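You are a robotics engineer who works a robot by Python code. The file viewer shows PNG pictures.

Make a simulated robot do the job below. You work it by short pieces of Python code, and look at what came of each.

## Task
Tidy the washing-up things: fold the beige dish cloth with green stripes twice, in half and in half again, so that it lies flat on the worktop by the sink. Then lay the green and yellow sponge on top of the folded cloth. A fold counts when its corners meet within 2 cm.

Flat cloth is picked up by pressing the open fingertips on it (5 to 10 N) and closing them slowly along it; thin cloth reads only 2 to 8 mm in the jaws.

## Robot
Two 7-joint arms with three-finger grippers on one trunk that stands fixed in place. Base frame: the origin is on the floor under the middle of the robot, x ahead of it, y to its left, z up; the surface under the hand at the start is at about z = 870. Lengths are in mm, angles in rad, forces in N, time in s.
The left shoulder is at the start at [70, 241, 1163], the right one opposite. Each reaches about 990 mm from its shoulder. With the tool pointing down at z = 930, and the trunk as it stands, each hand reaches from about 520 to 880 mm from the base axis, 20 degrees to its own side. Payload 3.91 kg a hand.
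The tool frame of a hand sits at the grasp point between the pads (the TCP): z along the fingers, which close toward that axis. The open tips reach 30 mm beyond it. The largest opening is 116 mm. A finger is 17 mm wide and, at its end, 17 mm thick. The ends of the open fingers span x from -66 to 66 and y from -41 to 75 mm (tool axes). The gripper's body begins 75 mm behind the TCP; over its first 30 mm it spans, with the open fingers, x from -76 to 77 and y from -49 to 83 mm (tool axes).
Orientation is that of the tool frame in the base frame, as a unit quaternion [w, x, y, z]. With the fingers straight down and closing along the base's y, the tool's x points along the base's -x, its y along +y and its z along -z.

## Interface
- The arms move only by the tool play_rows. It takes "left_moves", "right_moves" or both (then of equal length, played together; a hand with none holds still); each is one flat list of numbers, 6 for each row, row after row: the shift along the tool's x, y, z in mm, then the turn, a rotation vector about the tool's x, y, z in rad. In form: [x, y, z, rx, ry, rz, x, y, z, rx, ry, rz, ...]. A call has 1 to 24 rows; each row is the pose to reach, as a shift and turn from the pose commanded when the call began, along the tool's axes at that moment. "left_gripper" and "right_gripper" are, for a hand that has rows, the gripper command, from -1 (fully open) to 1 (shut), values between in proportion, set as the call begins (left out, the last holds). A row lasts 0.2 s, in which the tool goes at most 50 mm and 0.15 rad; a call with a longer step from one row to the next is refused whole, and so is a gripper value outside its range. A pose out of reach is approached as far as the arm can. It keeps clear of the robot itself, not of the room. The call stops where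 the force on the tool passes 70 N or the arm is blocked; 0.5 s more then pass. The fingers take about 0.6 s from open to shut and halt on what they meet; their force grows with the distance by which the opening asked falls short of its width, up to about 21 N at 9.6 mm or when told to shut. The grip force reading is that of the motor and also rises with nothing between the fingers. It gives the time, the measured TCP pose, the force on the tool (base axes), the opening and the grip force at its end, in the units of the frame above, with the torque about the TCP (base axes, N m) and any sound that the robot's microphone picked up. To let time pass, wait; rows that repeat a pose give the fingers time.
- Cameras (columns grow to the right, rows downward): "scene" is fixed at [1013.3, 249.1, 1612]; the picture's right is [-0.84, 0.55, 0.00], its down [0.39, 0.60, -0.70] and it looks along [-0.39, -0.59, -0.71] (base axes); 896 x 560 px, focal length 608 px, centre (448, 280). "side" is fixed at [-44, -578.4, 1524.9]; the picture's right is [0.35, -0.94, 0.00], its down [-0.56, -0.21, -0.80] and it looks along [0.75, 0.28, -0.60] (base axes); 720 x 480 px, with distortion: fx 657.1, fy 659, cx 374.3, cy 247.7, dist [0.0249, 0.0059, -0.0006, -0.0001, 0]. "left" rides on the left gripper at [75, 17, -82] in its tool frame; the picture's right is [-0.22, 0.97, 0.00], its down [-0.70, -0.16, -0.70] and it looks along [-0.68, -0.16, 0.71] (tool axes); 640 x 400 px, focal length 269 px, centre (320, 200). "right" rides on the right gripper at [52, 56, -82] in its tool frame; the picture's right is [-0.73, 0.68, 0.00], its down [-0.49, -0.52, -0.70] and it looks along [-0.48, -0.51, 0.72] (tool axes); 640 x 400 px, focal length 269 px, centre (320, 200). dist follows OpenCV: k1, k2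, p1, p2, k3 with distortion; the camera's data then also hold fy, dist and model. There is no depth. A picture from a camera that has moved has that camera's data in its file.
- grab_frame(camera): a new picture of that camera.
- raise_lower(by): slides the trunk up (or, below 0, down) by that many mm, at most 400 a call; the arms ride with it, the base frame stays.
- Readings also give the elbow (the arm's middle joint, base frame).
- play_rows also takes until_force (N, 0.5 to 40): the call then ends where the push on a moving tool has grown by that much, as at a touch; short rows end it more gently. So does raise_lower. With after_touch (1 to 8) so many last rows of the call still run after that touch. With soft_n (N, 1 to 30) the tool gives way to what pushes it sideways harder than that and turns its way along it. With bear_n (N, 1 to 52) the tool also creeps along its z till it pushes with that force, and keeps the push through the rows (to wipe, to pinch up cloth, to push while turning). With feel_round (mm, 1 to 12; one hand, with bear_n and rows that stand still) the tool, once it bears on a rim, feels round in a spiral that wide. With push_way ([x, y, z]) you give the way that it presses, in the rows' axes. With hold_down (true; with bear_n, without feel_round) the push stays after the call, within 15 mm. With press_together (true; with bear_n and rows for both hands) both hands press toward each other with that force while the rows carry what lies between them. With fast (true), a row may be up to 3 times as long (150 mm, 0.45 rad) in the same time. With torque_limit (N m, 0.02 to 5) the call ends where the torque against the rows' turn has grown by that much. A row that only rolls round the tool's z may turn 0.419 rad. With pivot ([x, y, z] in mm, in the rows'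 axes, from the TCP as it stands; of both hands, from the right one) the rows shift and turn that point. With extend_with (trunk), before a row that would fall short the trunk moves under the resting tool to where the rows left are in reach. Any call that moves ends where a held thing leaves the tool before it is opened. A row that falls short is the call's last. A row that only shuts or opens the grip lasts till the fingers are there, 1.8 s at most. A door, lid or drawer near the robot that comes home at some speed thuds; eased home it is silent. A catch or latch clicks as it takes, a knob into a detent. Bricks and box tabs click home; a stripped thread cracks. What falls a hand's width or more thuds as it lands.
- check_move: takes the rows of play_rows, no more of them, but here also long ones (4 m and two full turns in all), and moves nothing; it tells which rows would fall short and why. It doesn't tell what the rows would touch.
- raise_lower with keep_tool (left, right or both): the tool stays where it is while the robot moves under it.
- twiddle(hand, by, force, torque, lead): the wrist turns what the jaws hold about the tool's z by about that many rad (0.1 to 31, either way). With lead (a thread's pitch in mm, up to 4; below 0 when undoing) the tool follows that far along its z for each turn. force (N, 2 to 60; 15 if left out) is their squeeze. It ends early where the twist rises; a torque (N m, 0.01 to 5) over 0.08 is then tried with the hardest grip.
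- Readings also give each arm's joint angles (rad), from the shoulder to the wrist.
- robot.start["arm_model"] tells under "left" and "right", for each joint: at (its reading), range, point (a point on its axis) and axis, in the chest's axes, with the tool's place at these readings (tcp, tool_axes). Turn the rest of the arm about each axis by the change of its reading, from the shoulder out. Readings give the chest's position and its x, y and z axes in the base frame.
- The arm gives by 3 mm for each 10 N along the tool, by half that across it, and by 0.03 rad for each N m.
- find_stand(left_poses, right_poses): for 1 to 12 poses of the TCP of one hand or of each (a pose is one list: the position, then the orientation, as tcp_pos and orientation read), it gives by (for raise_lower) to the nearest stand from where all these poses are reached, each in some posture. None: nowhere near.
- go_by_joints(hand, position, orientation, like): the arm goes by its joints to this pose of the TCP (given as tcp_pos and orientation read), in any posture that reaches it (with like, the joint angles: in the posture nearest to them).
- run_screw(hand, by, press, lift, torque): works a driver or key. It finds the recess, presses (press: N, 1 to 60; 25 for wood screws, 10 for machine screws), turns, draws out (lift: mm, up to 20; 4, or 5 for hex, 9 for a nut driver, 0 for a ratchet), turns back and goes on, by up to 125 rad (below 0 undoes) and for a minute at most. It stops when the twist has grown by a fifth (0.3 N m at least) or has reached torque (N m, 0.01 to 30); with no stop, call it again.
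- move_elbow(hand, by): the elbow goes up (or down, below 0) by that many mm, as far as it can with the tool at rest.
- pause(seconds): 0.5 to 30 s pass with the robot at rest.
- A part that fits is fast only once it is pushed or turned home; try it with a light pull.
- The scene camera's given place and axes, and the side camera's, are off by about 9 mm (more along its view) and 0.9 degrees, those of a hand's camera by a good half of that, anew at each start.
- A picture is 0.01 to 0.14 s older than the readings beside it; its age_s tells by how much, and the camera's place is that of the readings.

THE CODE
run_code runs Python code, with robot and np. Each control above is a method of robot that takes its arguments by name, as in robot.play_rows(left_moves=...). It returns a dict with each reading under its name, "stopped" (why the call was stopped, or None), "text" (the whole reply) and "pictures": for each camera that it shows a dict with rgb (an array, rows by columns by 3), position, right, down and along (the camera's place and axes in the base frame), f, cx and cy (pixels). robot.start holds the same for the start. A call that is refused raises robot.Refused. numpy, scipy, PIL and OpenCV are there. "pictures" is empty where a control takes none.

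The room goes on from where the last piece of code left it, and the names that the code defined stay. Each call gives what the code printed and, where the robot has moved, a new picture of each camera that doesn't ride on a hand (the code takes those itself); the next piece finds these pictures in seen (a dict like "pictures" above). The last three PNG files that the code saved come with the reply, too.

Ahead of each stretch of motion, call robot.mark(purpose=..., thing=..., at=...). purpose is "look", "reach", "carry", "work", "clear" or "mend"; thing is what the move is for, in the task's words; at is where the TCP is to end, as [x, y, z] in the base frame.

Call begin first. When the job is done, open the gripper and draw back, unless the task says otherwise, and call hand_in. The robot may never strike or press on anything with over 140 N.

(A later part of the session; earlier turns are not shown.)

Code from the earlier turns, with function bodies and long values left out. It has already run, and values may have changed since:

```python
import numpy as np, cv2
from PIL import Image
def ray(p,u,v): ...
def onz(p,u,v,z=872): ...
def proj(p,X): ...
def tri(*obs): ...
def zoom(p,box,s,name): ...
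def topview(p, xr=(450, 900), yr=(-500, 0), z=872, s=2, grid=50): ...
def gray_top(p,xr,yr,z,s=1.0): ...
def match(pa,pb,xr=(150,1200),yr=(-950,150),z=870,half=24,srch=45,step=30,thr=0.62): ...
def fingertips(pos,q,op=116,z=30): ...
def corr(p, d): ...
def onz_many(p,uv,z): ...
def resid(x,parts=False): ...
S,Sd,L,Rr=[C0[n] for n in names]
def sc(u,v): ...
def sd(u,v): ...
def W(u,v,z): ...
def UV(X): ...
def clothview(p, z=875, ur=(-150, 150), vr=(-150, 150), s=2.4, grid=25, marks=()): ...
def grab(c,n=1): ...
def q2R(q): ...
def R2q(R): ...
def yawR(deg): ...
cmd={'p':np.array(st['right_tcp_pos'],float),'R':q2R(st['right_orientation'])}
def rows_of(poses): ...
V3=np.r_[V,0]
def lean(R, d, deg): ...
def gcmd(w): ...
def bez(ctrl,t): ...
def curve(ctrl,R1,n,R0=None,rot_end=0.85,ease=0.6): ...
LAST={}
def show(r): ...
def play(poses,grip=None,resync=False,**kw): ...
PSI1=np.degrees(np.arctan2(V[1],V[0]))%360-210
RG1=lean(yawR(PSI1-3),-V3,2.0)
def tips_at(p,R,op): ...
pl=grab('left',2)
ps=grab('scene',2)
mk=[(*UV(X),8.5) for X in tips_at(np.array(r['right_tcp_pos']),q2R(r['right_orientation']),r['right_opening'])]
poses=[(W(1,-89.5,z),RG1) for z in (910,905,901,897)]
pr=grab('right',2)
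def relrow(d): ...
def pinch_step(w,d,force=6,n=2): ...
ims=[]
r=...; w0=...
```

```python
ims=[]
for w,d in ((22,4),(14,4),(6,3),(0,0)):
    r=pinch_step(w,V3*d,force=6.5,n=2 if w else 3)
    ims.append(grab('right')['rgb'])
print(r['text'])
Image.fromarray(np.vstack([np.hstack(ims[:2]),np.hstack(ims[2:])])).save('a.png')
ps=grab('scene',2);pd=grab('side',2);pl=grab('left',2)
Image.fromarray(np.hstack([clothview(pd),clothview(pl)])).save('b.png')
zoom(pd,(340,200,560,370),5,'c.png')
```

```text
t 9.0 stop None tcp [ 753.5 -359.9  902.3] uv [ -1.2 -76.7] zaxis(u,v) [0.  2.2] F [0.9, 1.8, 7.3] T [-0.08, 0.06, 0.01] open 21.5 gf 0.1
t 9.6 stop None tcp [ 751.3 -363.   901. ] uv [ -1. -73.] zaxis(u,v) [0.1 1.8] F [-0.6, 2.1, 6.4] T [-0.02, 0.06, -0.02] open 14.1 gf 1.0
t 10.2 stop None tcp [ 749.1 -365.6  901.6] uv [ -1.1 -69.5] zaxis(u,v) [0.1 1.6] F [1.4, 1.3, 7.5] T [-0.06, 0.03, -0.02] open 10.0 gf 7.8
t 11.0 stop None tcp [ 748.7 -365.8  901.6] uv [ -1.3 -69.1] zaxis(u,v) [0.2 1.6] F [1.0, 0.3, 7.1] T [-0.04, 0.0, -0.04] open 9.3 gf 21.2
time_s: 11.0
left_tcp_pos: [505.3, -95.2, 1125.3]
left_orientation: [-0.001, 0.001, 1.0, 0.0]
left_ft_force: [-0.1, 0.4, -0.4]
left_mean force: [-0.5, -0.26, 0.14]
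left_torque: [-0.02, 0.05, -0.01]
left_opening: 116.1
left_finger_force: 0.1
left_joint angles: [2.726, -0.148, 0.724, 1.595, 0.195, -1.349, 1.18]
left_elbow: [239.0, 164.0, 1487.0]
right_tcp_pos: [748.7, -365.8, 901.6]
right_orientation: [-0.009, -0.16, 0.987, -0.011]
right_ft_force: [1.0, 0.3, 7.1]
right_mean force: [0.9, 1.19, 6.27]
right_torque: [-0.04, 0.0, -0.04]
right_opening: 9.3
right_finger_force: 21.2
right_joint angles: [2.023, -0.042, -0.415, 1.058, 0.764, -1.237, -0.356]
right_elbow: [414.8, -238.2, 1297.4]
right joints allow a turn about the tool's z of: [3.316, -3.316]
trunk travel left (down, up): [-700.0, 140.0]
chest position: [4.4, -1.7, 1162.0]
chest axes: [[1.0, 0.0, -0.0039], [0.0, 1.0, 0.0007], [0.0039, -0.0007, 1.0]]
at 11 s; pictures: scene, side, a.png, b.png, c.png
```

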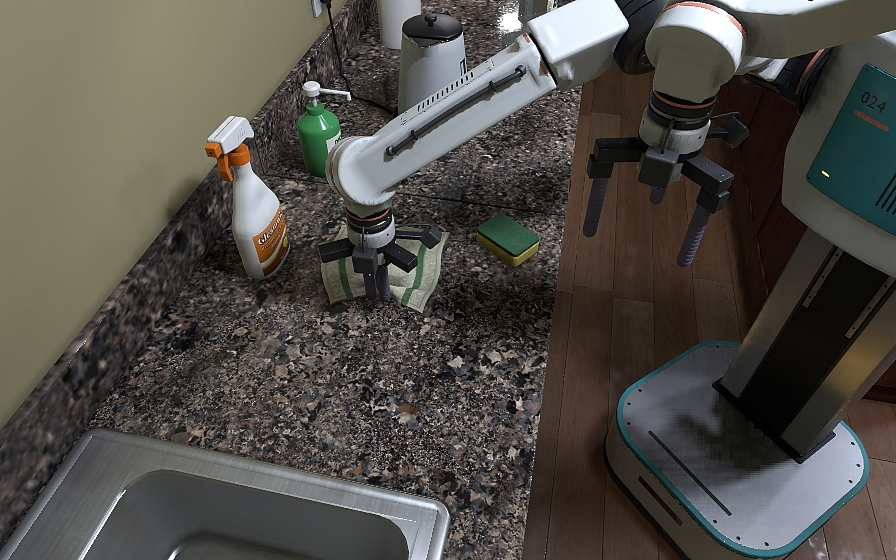

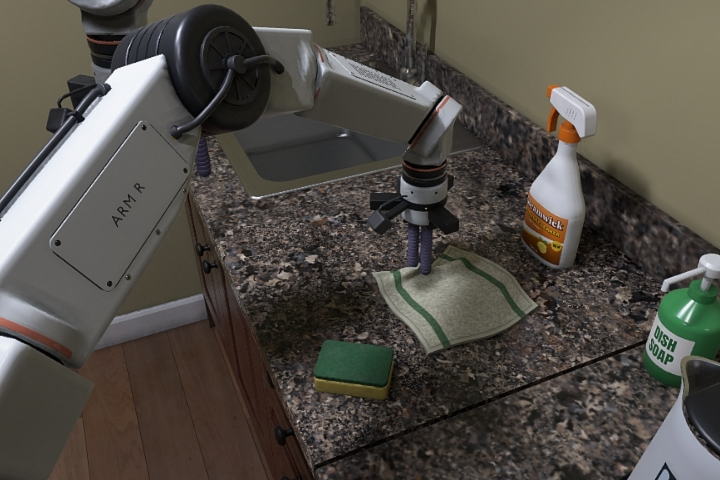

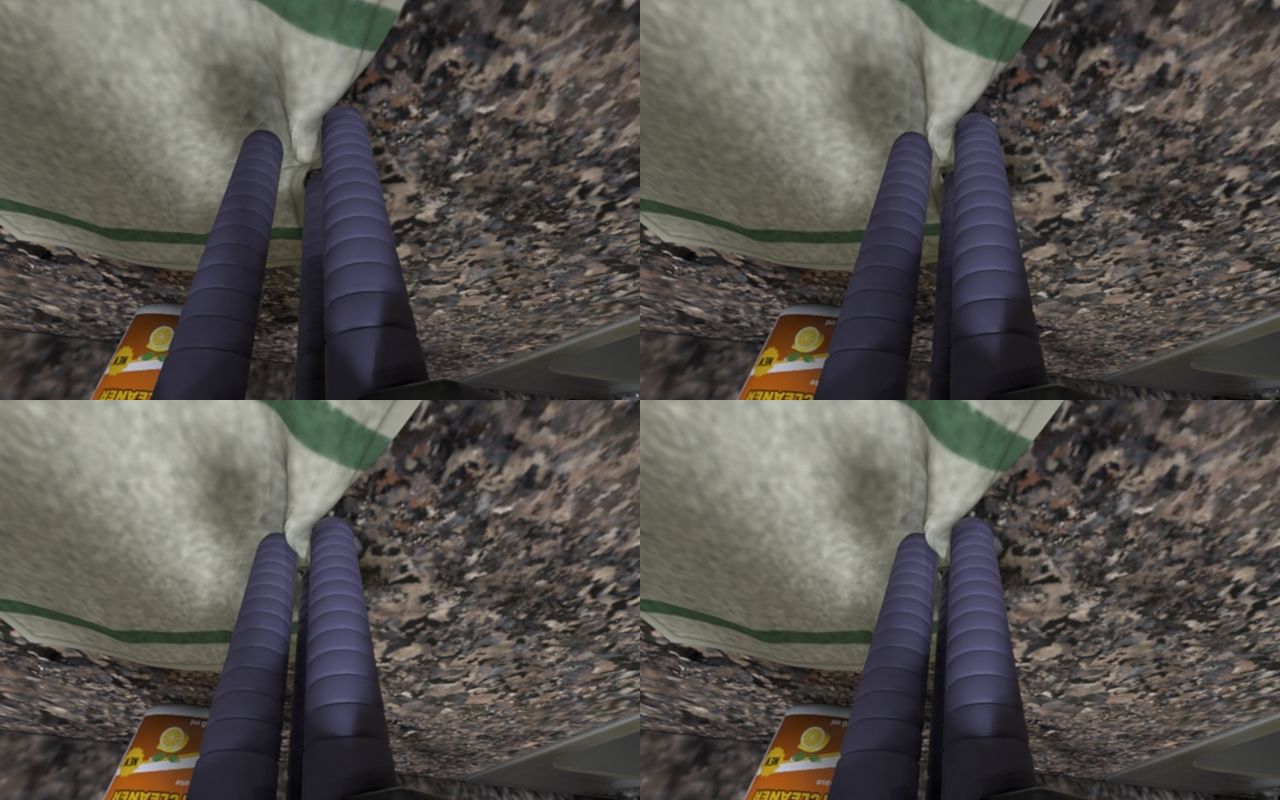

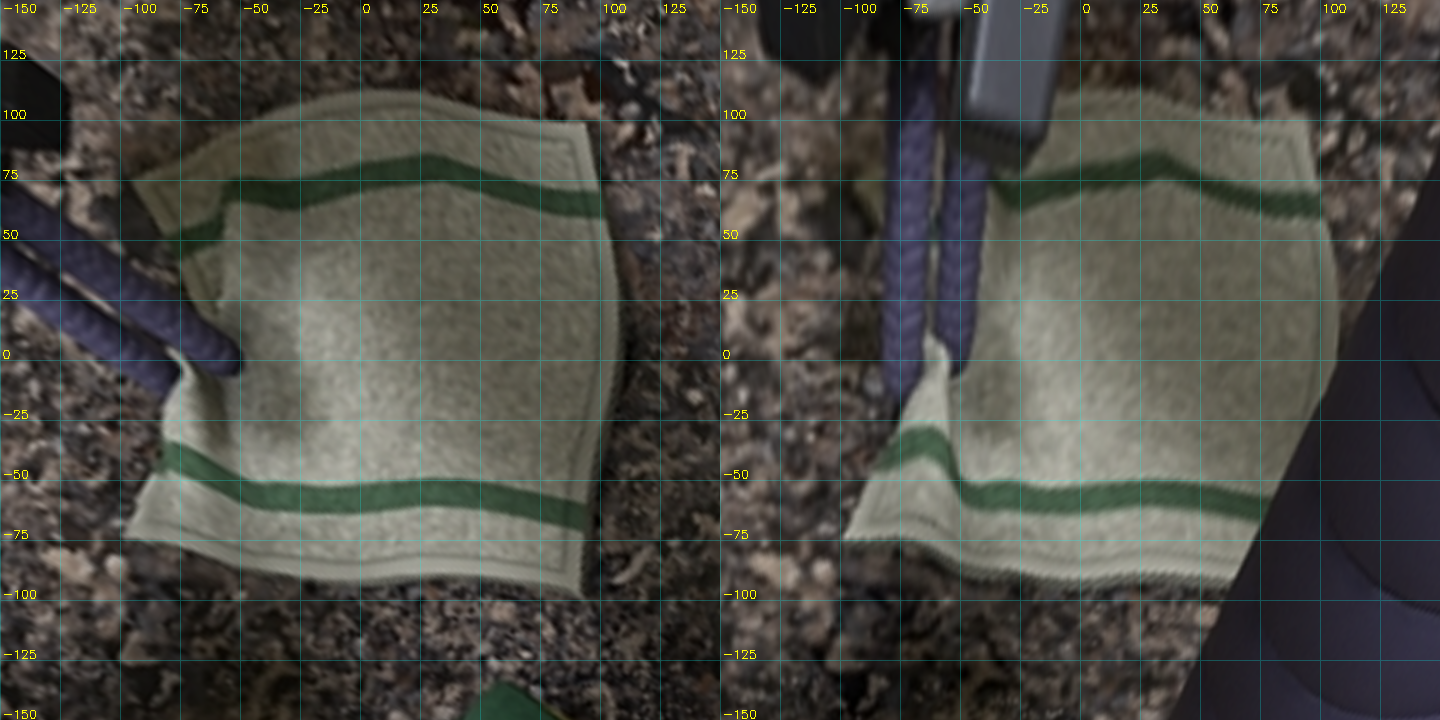

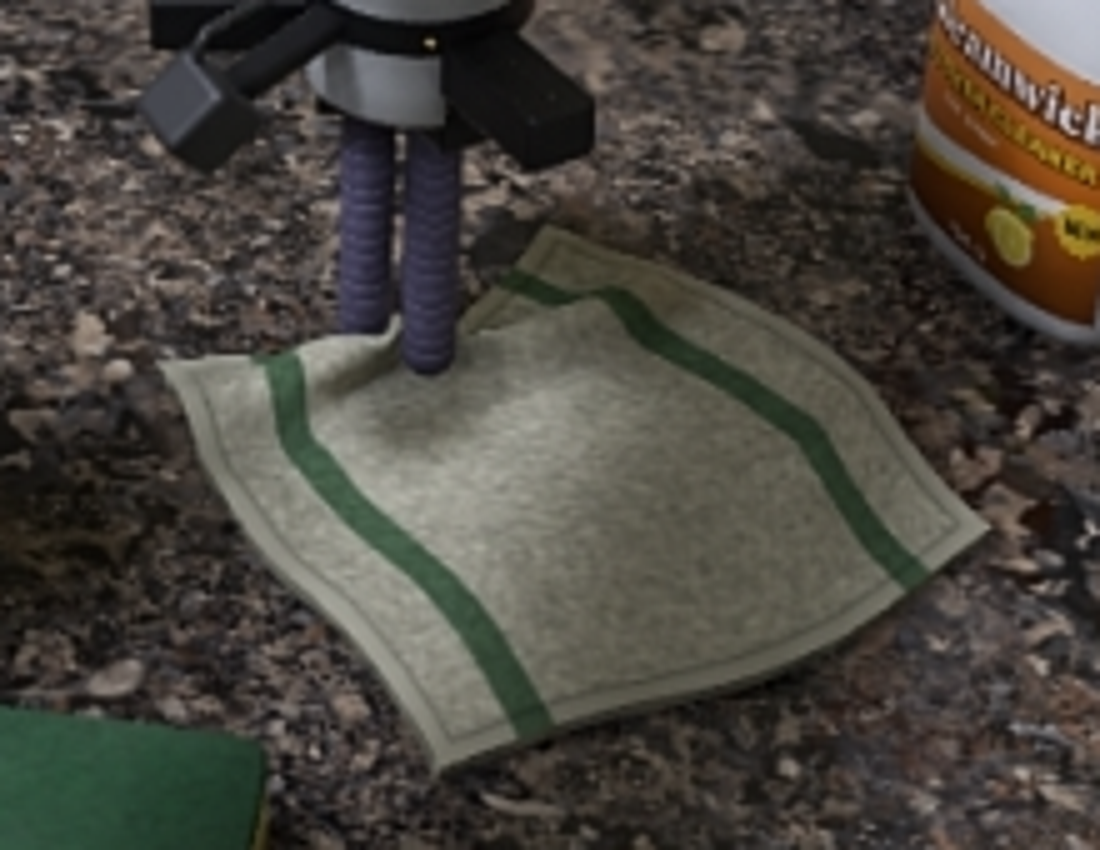

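```python
RY1=yawR(PSI1-3)
def tip_pose(u,v,z,R,d=25): return (W(u,v,z)-d*R.apply([0,0,1]),R)
robot.mark(purpose='work',thing='beige dish cloth with green stripes',at=[float(x) for x in tip_pose(0,20,950,lean(RY1,V3,12))[0]])
cmd['p']=cmd['p']-[0,0,1.5]
path=[(-68,884,-2),(-64,897,-1),(-56,912,0),(-45,926,2),(-32,938,4),(-18,946,6),(-4,950,8),(9,951,10),(20,950,12)]
r=play([tip_pose(0,v,z,lean(RY1,V3,a)) for v,z,a in path])
def look4(name='a.png',n=2):
    global ps,pd,pl,pr
    ps=grab('scene',n);pd=grab('side',n);pl=grab('left',n);pr=grab('right',n)
    f=lambda p,b,sz:np.array(Image.fromarray(p['rgb'][b[1]:b[3],b[0]:b[2]]).resize(sz,Image.BICUBIC))
    a=f(ps,(290,190,490,330),(800,560));b=f(pd,(340,210,570,371),(800,560))
    c=np.rot90(f(pl,(70,140,270,280),(800,560)),2);d=np.array(Image.fromarray(pr['rgb']).resize((800,560),Image.BICUBIC))
    Image.fromarray(np.vstack([np.hstack([a,b]),np.hstack([c,d])])).save(name)
look4()
```

```text
t 13.4 stop None tcp [ 690.5 -441.7  972.9] uv [ 0.8 26.5] zaxis(u,v) [ -0.4 -12. ] F [-0.6, -0.1, -0.3] T [0.0, 0.03, -0.04] open 9.3 gf 21.2
at 15 s; pictures: scene, side, a.png
```

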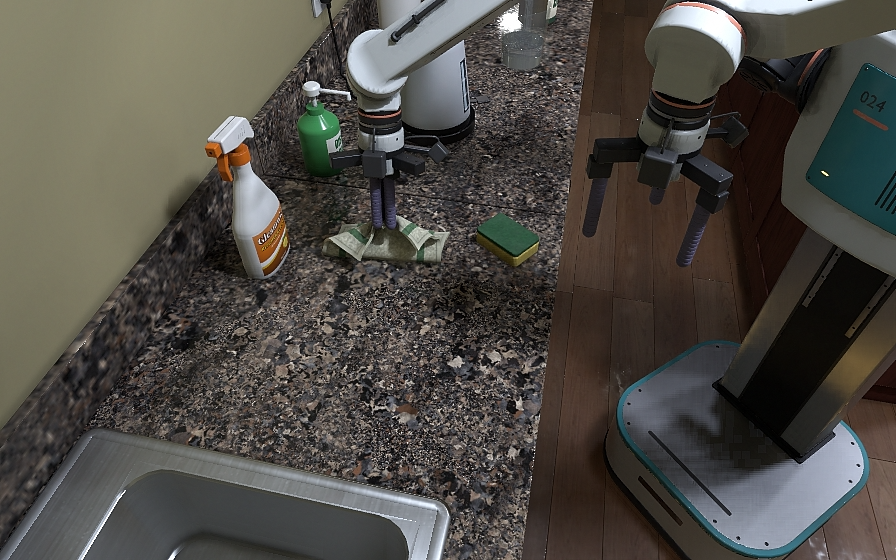

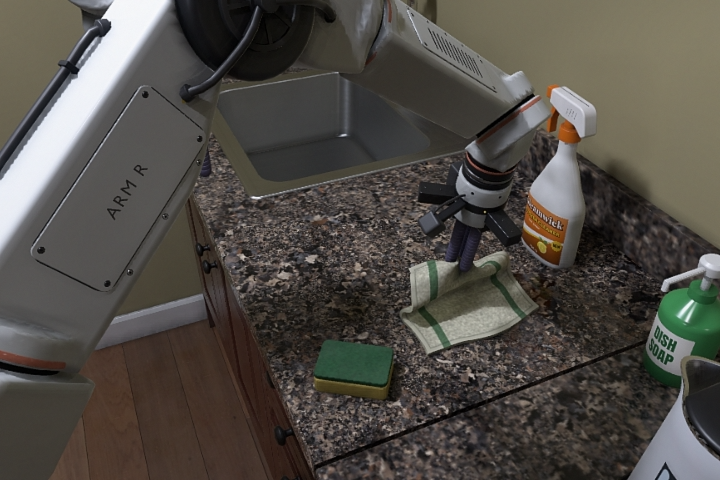

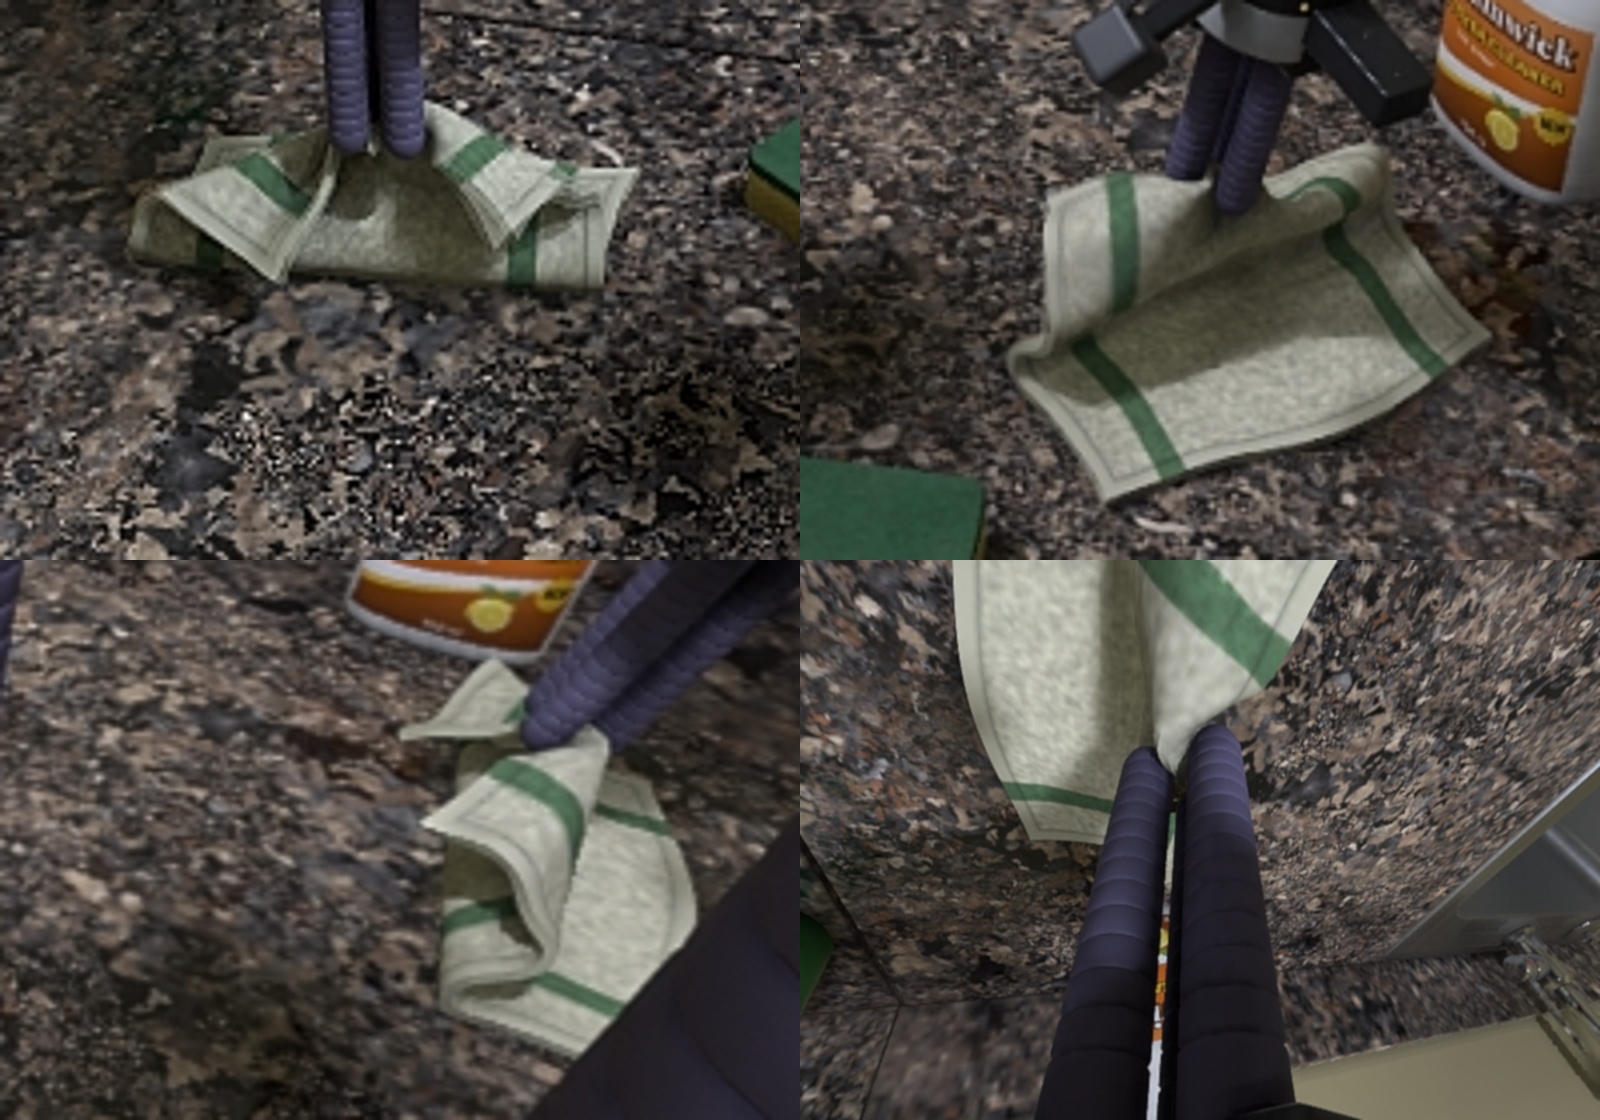

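```python
def o_s(x,y): return (ps,290+x/4,190+y/4)
def o_d(x,y): return (pd,340+(x-800)*230/800,210+y*161/560)
def o_l(x,y): return (pl,70+(800-x)/4,140+(1120-y)/4)
def o_r(x,y): return (pr,(x-800)*0.8,(y-560)*400/560)
def rep(n,*o):
    X,e=tri(*o);print(n,'uv',UV(X).round(1),'z',X[2].round(1),'err',np.round(e,1));return X
rep('A',o_s(497,249),o_l(420,824))
rep('B',o_s(278,282),o_l(399,737))
rep('stripeA edge',o_s(446,168),o_l(489,768))
rep('D',o_s(640,169),o_d(1106,502))
rep('C',o_s(208,138),o_d(1492,336))
rep('foldA',o_s(603,287),o_l(441,1000))
Image.fromarray(np.hstack([clothview(pd),clothview(pl)])).save('b.png')
zoom(ps,(310,200,460,280),10,'a.png')
zoom(pd,(385,235,550,365),8,'c.png')
```

```text
A uv [-51.6 -15.6] z 926.8 err [0.4 0.4]
B uv [ 39.1 -21.4] z 903.6 err [0.4 0.4]
stripeA edge uv [-30.3   2.3] z 948.0 err [3.1 3.1]
D uv [-98.4  93.4] z 876.4 err [0.2 0.2]
C uv [98.6 95.7] z 874.8 err [0.3 0.3]
foldA uv [-91.1  13.6] z 879.5 err [0.3 0.3]
at 15 s; pictures: b.png, a.png, c.png
```

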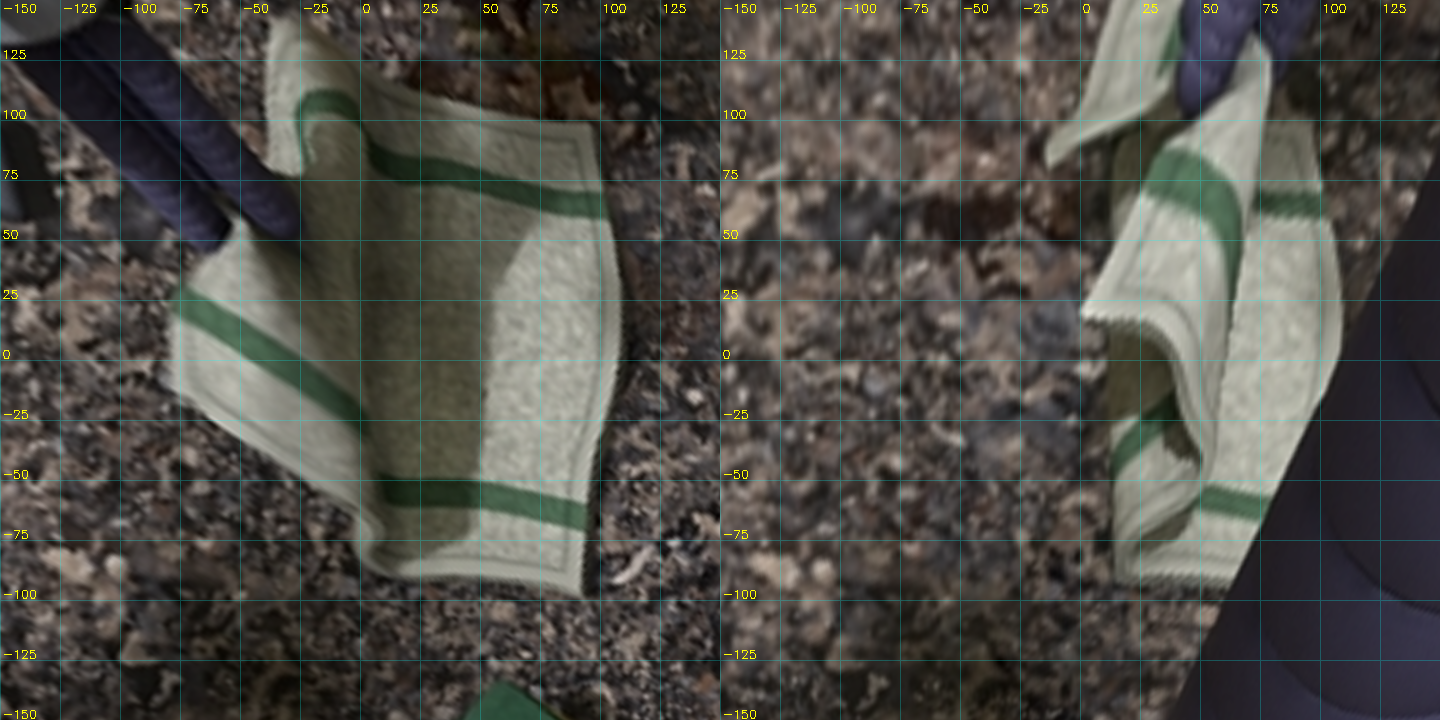

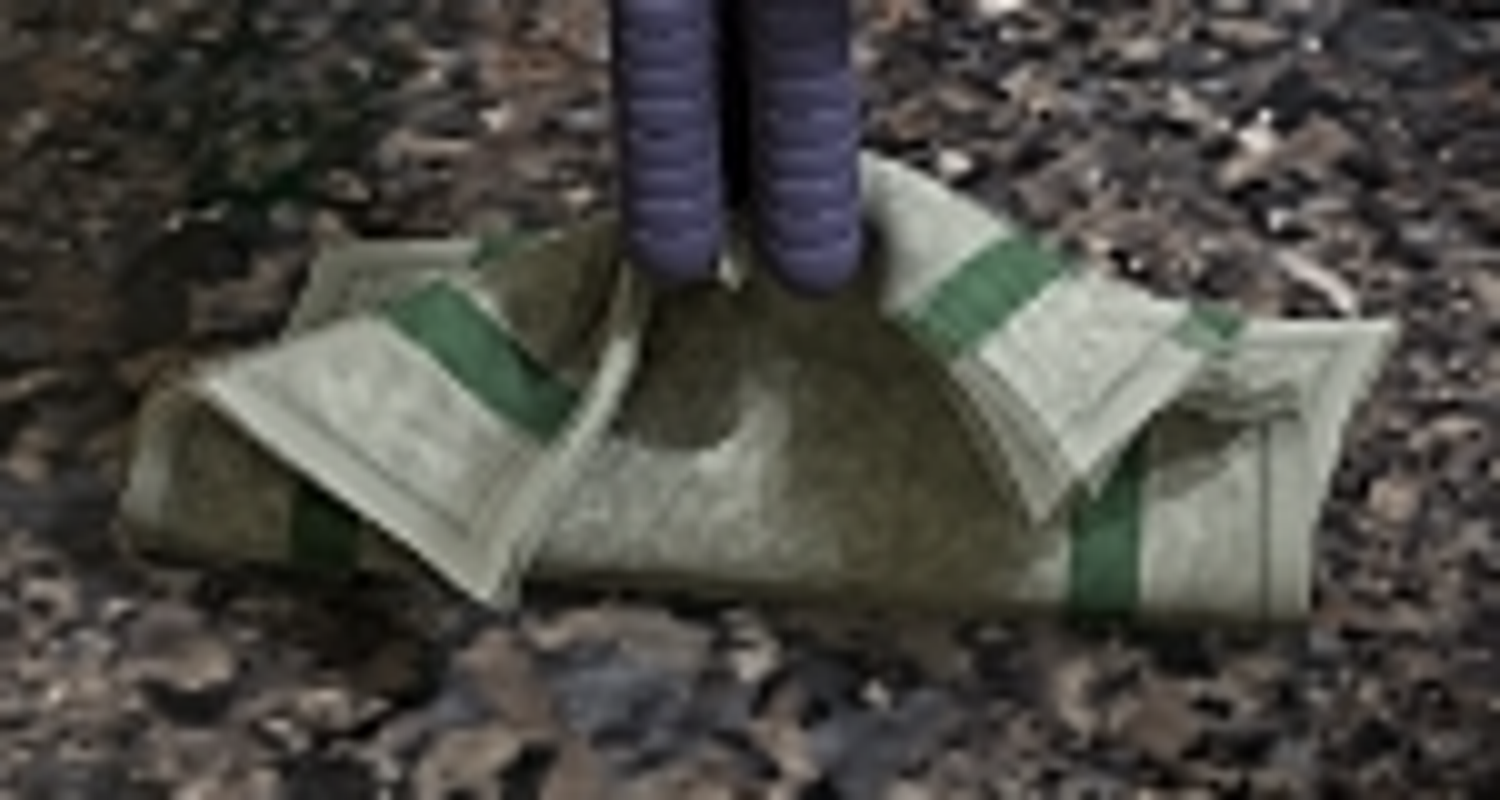

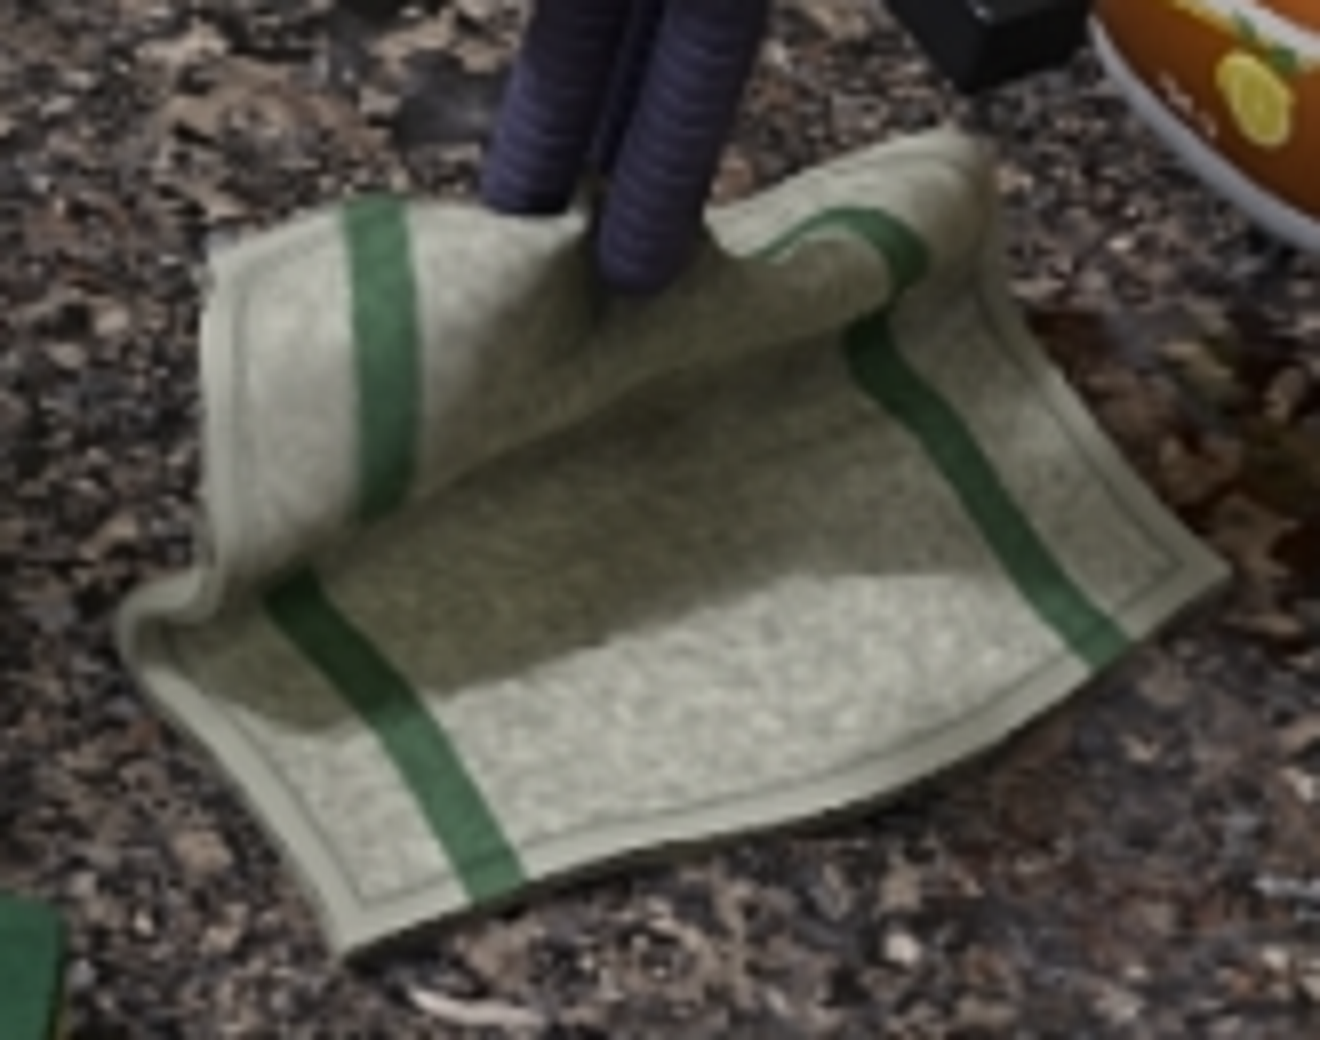

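```python
zoom(ps,(280,60,380,190),6,'a.png')
X=rep('soap nozzle',(S,180+676/4,60+135/4),(Sd,667,281));print(X)
X=rep('soap head',(S,180+525/4,60+103/4),(Sd,710,259));print(X)
X=rep('kettle knob',(S,430,17),(Rr,167,297));print(X)
for a,v,z in ((55,50,935),(65,55,930),(45,75,895)):
    p,R=tip_pose(0,v,z,lean(RY1,V3,a))
    wr=p-225*R.apply([0,0,1])
    rail=[p+R.apply([83*np.cos(np.radians(330)),83*np.sin(np.radians(330)),-d]) for d in (75,105)]
    print(a,'wrist',wr.round(),'to kettle',np.linalg.norm(wr[:2]-[405,-748]).round(),'rail',np.round(rail))
    print(robot.check_move(right_moves=rows_of([(p,R)]))['text'])
```

```text
soap nozzle uv [103.4 265.2] z 1041.1 err [0.8 0.8]
[ 621.03279235 -692.09011313 1041.08819446]
soap head uv [171.5 268.7] z 1049.7 err [0.8 0.8]
[ 671.96460377 -737.4538448  1049.68953999]
kettle knob uv [-24.6 443.2] z 1107.7 err [1.3 1.3]
[ 409.86212607 -750.7666597  1107.70568633]
55 wrist [ 547. -619. 1078.] to kettle 192.0 rail [[ 591. -558.  924.]
 [ 575. -577.  942.]]
every row is in reach
65 wrist [ 530. -640. 1036.] to kettle 165.0 rail [[ 590. -559.  897.]
 [ 573. -580.  910.]]
every row is in reach
45 wrist [ 549. -617. 1072.] to kettle 195.0 rail [[ 575. -577.  907.]
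 [ 562. -594.  928.]]
every row is in reach
at 15 s; pictures: scene, side, a.png
```

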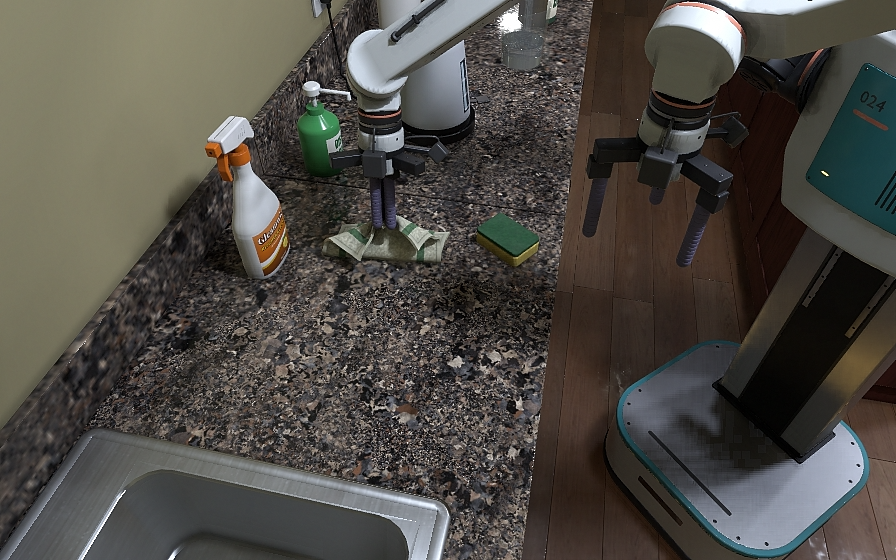

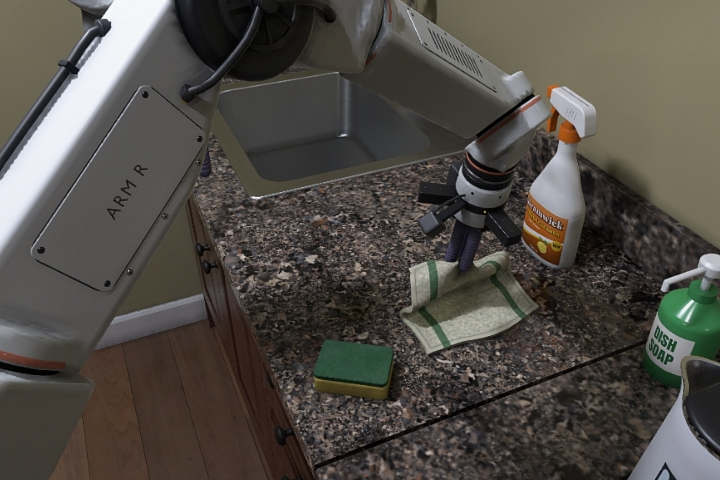

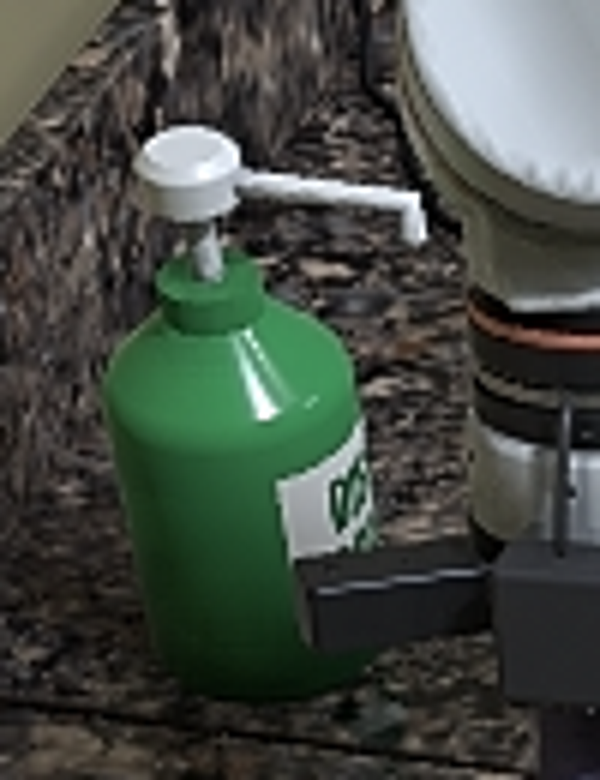

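```python
robot.mark(purpose='work',thing='beige dish cloth with green stripes',at=[float(x) for x in tip_pose(0,50,934,lean(RY1,V3,55))[0]])
path=[(23,949.5,16),(27,948.5,22),(32,946.5,29),(37,944,36),(41,941.5,42),(45,938.5,48),(48,936,52.5),(50,934,55)]
r=play([tip_pose(0,v,z,lean(RY1,V3,a)) for v,z,a in path])
look4()
```

```text
t 16.5 stop None tcp [ 661.5 -476.7  947.8] uv [ 0.1 71.9] zaxis(u,v) [ -0.1 -47. ] F [0.0, -0.3, -0.2] T [-0.03, 0.0, 0.02] open 9.3 gf 20.6
at 17 s; pictures: scene, side, a.png
```

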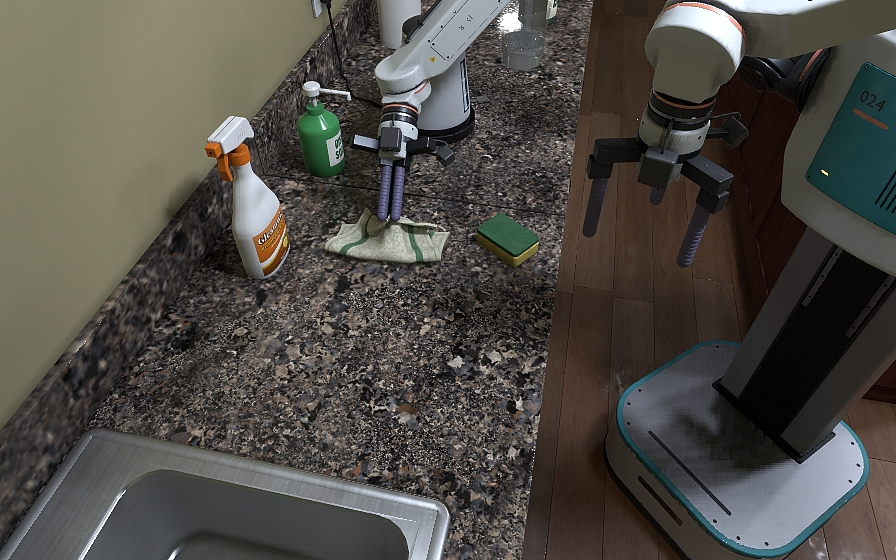

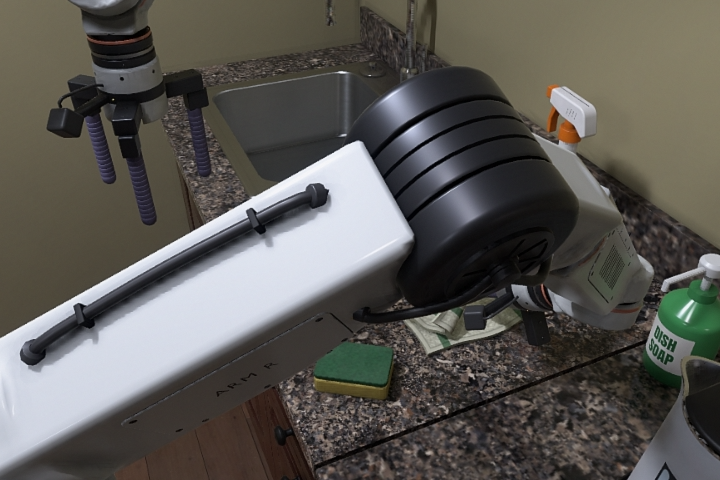

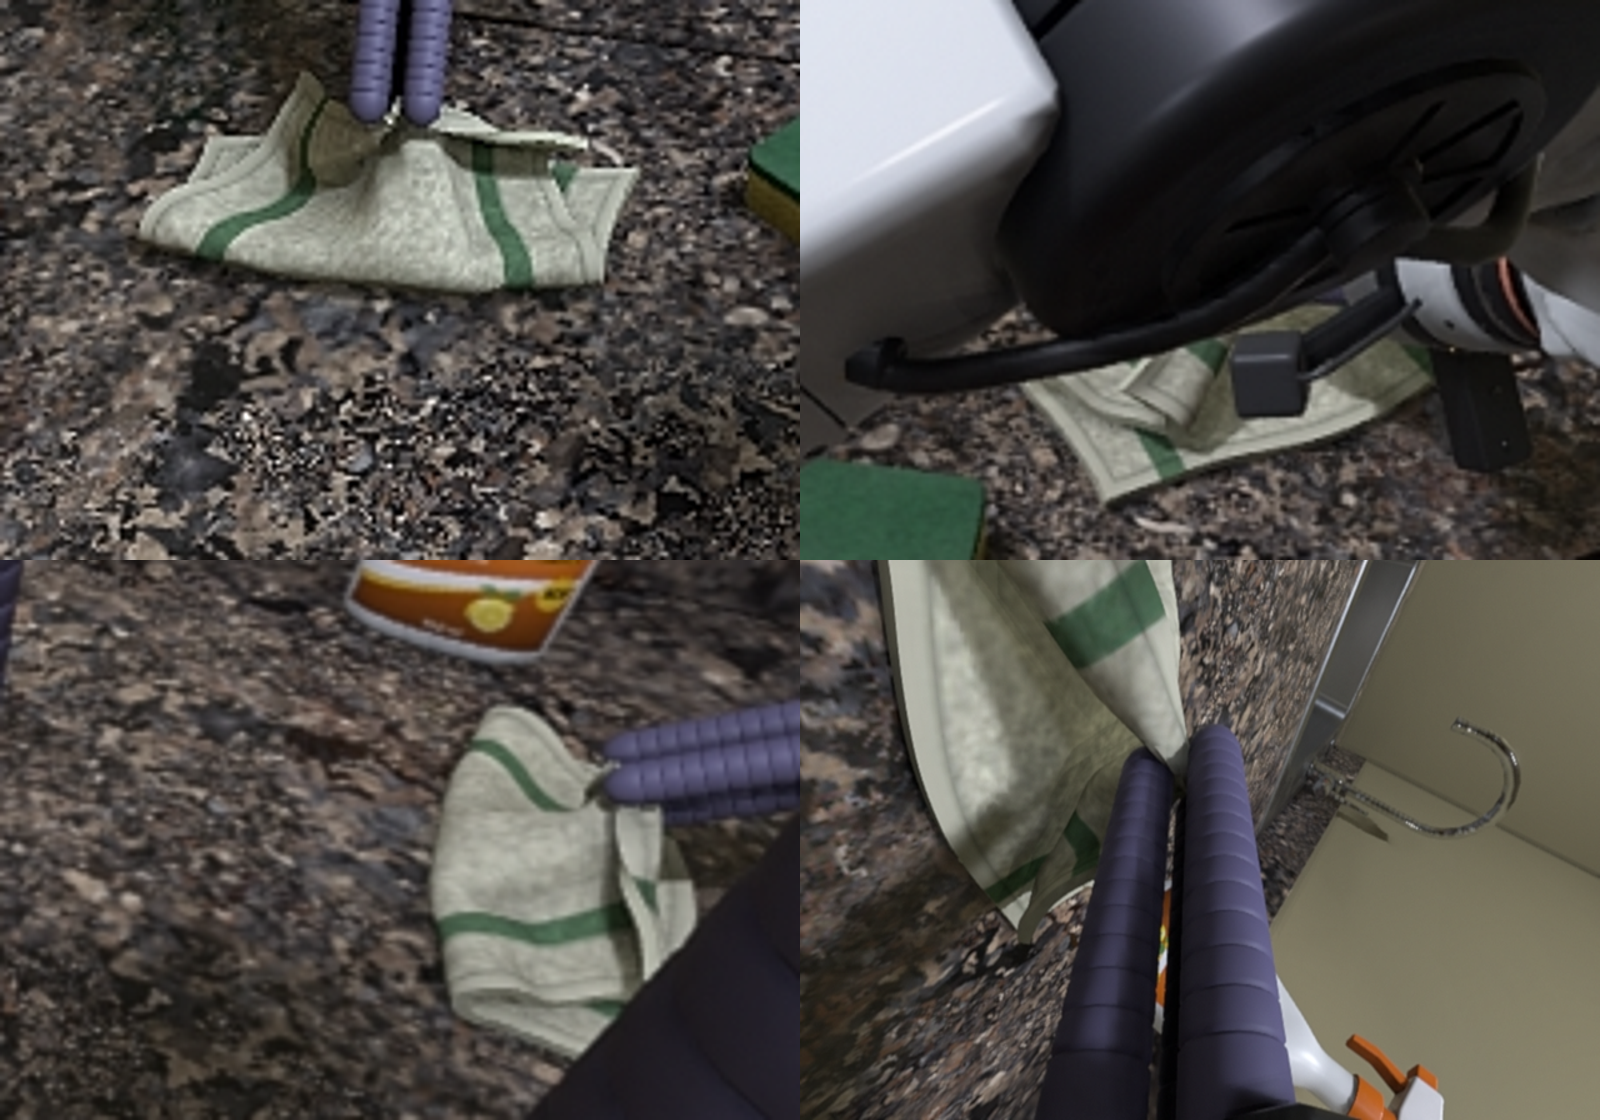

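```python
rep('A',o_s(586,140),o_d(1128,392))
rep('B',o_s(304,72),o_r(1030,943))
rep('foldA',o_s(603,283),o_l(452,995))
print(LAST['r']['right_elbow'],LAST['r']['right_joint angles'])
Image.fromarray(np.hstack([clothview(ps,z=878),clothview(pl,z=878)])).save('b.png')
zoom(ps,(310,195,460,275),10,'a.png')
zoom(pl,(95,150,205,255),9,'c.png')
```

```text
A uv [-76.8  74.1] z 908.5 err [0.3 0.3]
B uv [ 53.2 106.9] z 907.7 err [0.5 0.5]
foldA uv [-90.5  15.3] z 881.7 err [0.9 0.9]
[263.1, -513.2, 1333.4] [2.41, 0.801, -0.195, 1.456, 1.014, -1.068, -1.271]
at 17 s; pictures: b.png, a.png, c.png
```

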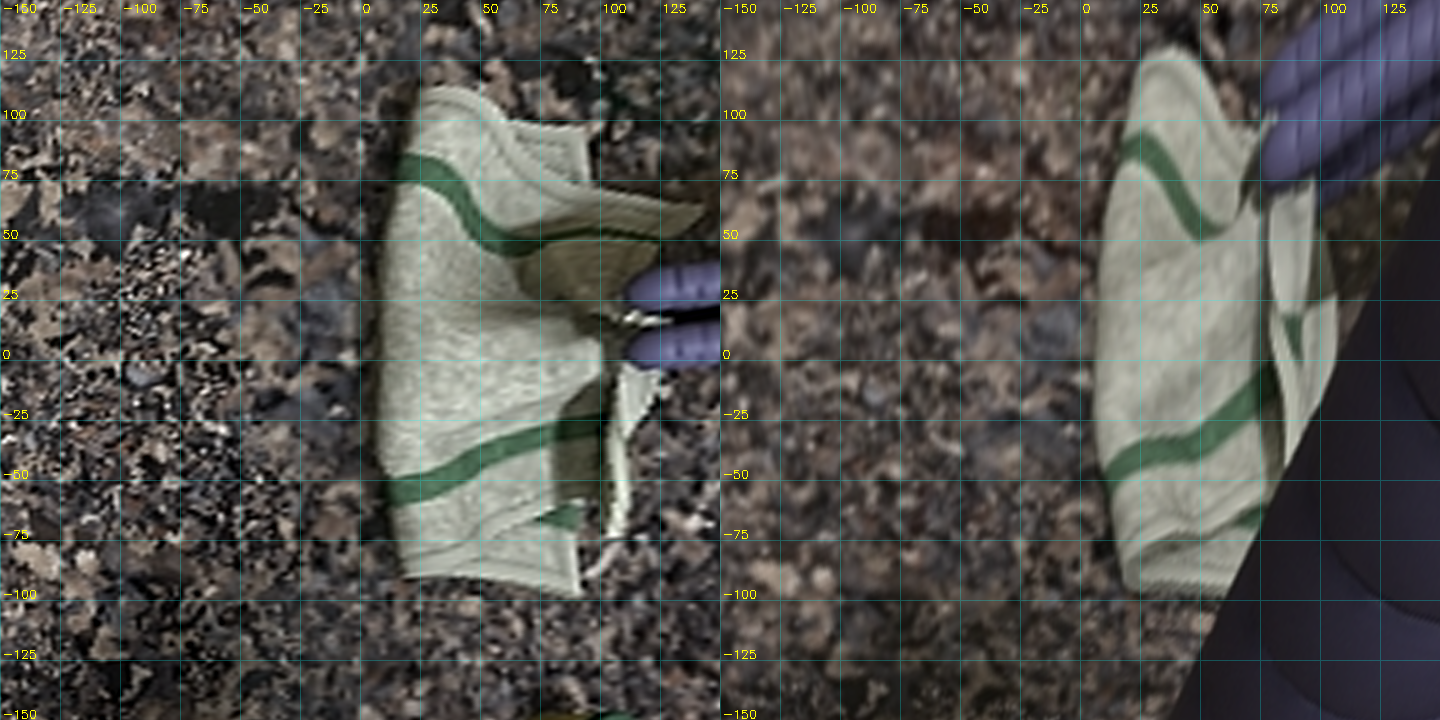

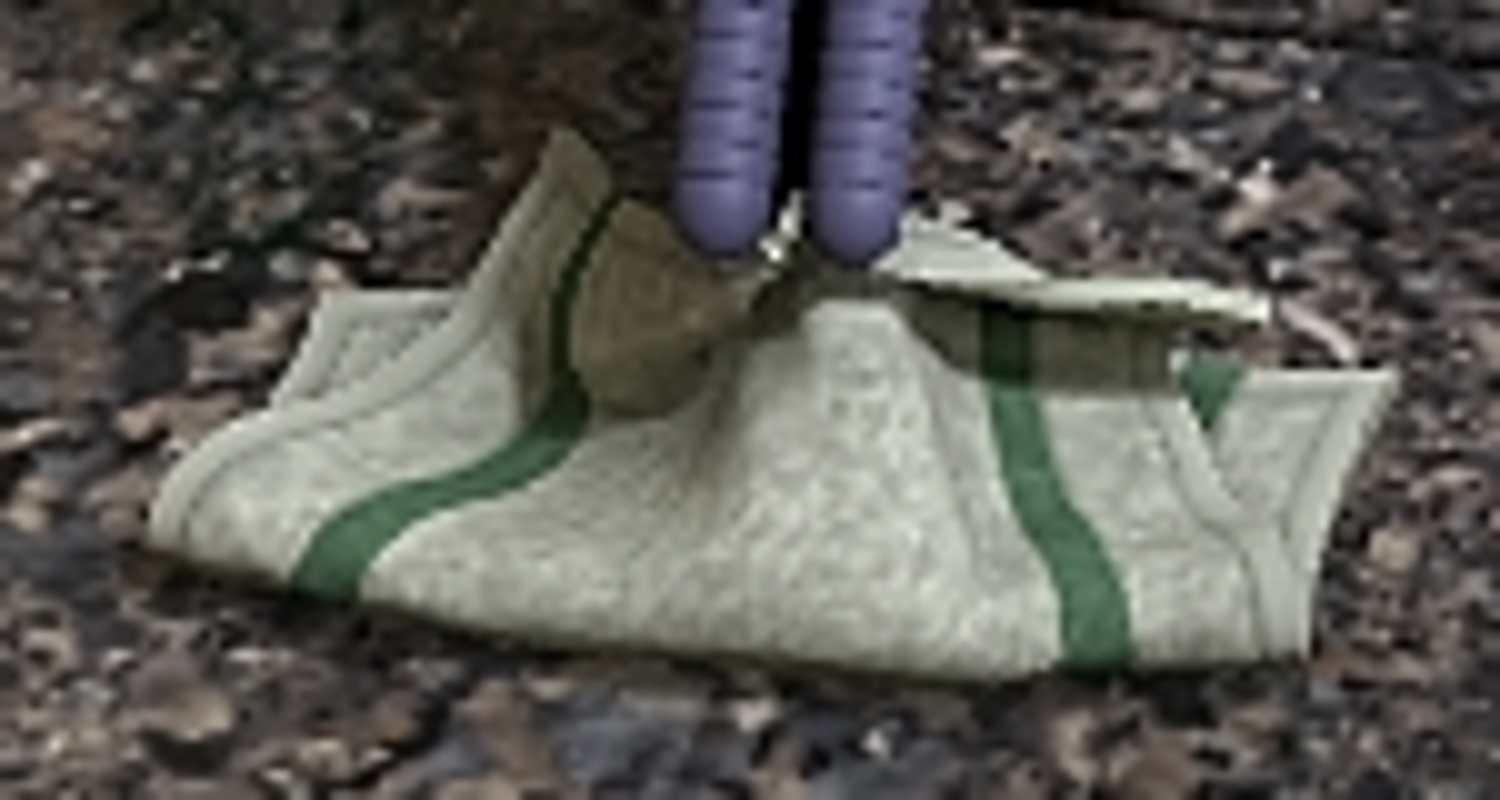

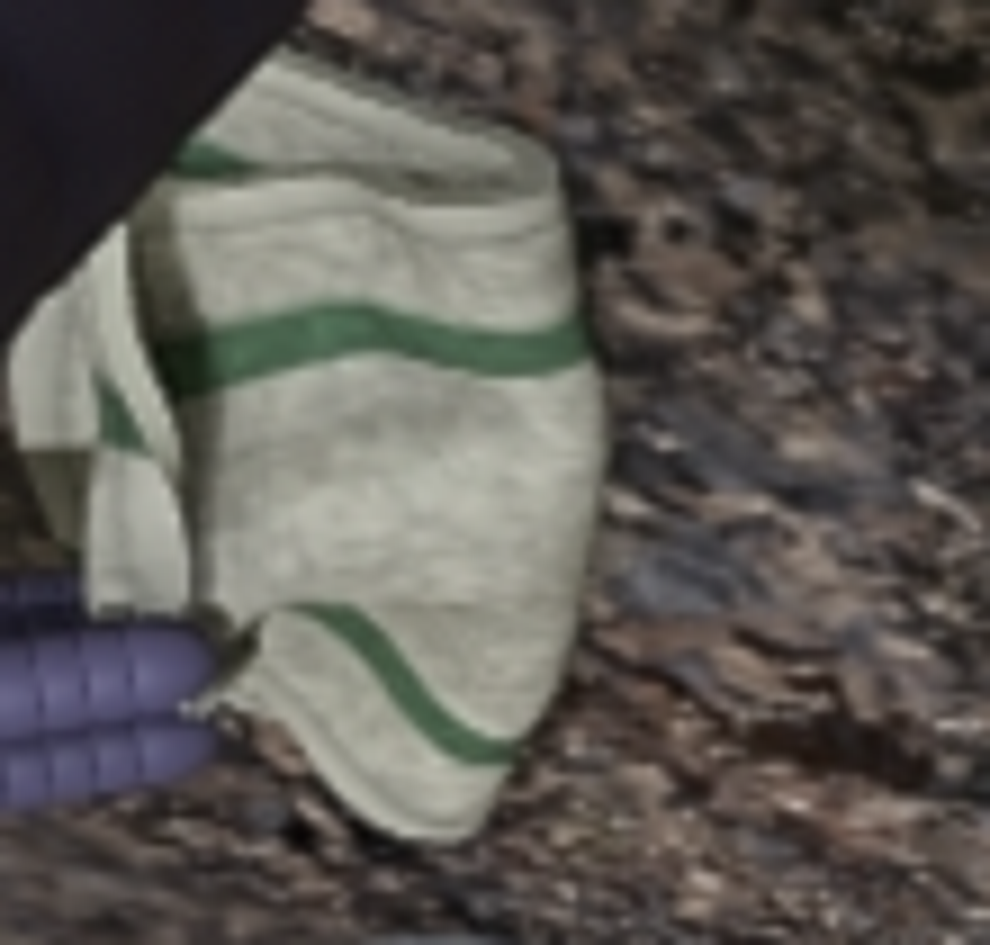

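```python
robot.mark(purpose='clear',thing='beige dish cloth with green stripes',at=[float(x) for x in tip_pose(0,66,926,lean(RY1,V3,55))[0]])
path=[(54,931,55),(60,928,55),(66,926,55)]
r=play([tip_pose(0,v,z,lean(RY1,V3,a)) for v,z,a in path],grip=42)
look4()
Image.fromarray(np.hstack([clothview(ps,z=878),clothview(pl,z=878)])).save('b.png')
```

```text
t 17.8 stop None tcp [ 651.8 -489.6  938.8] uv [ 0.6 88.1] zaxis(u,v) [ -0.3 -46.9] F [0.6, 0.3, -0.3] T [0.01, -0.05, 0.03] open 41.9 gf 0.1
at 18 s; pictures: scene, side, a.png, b.png
```

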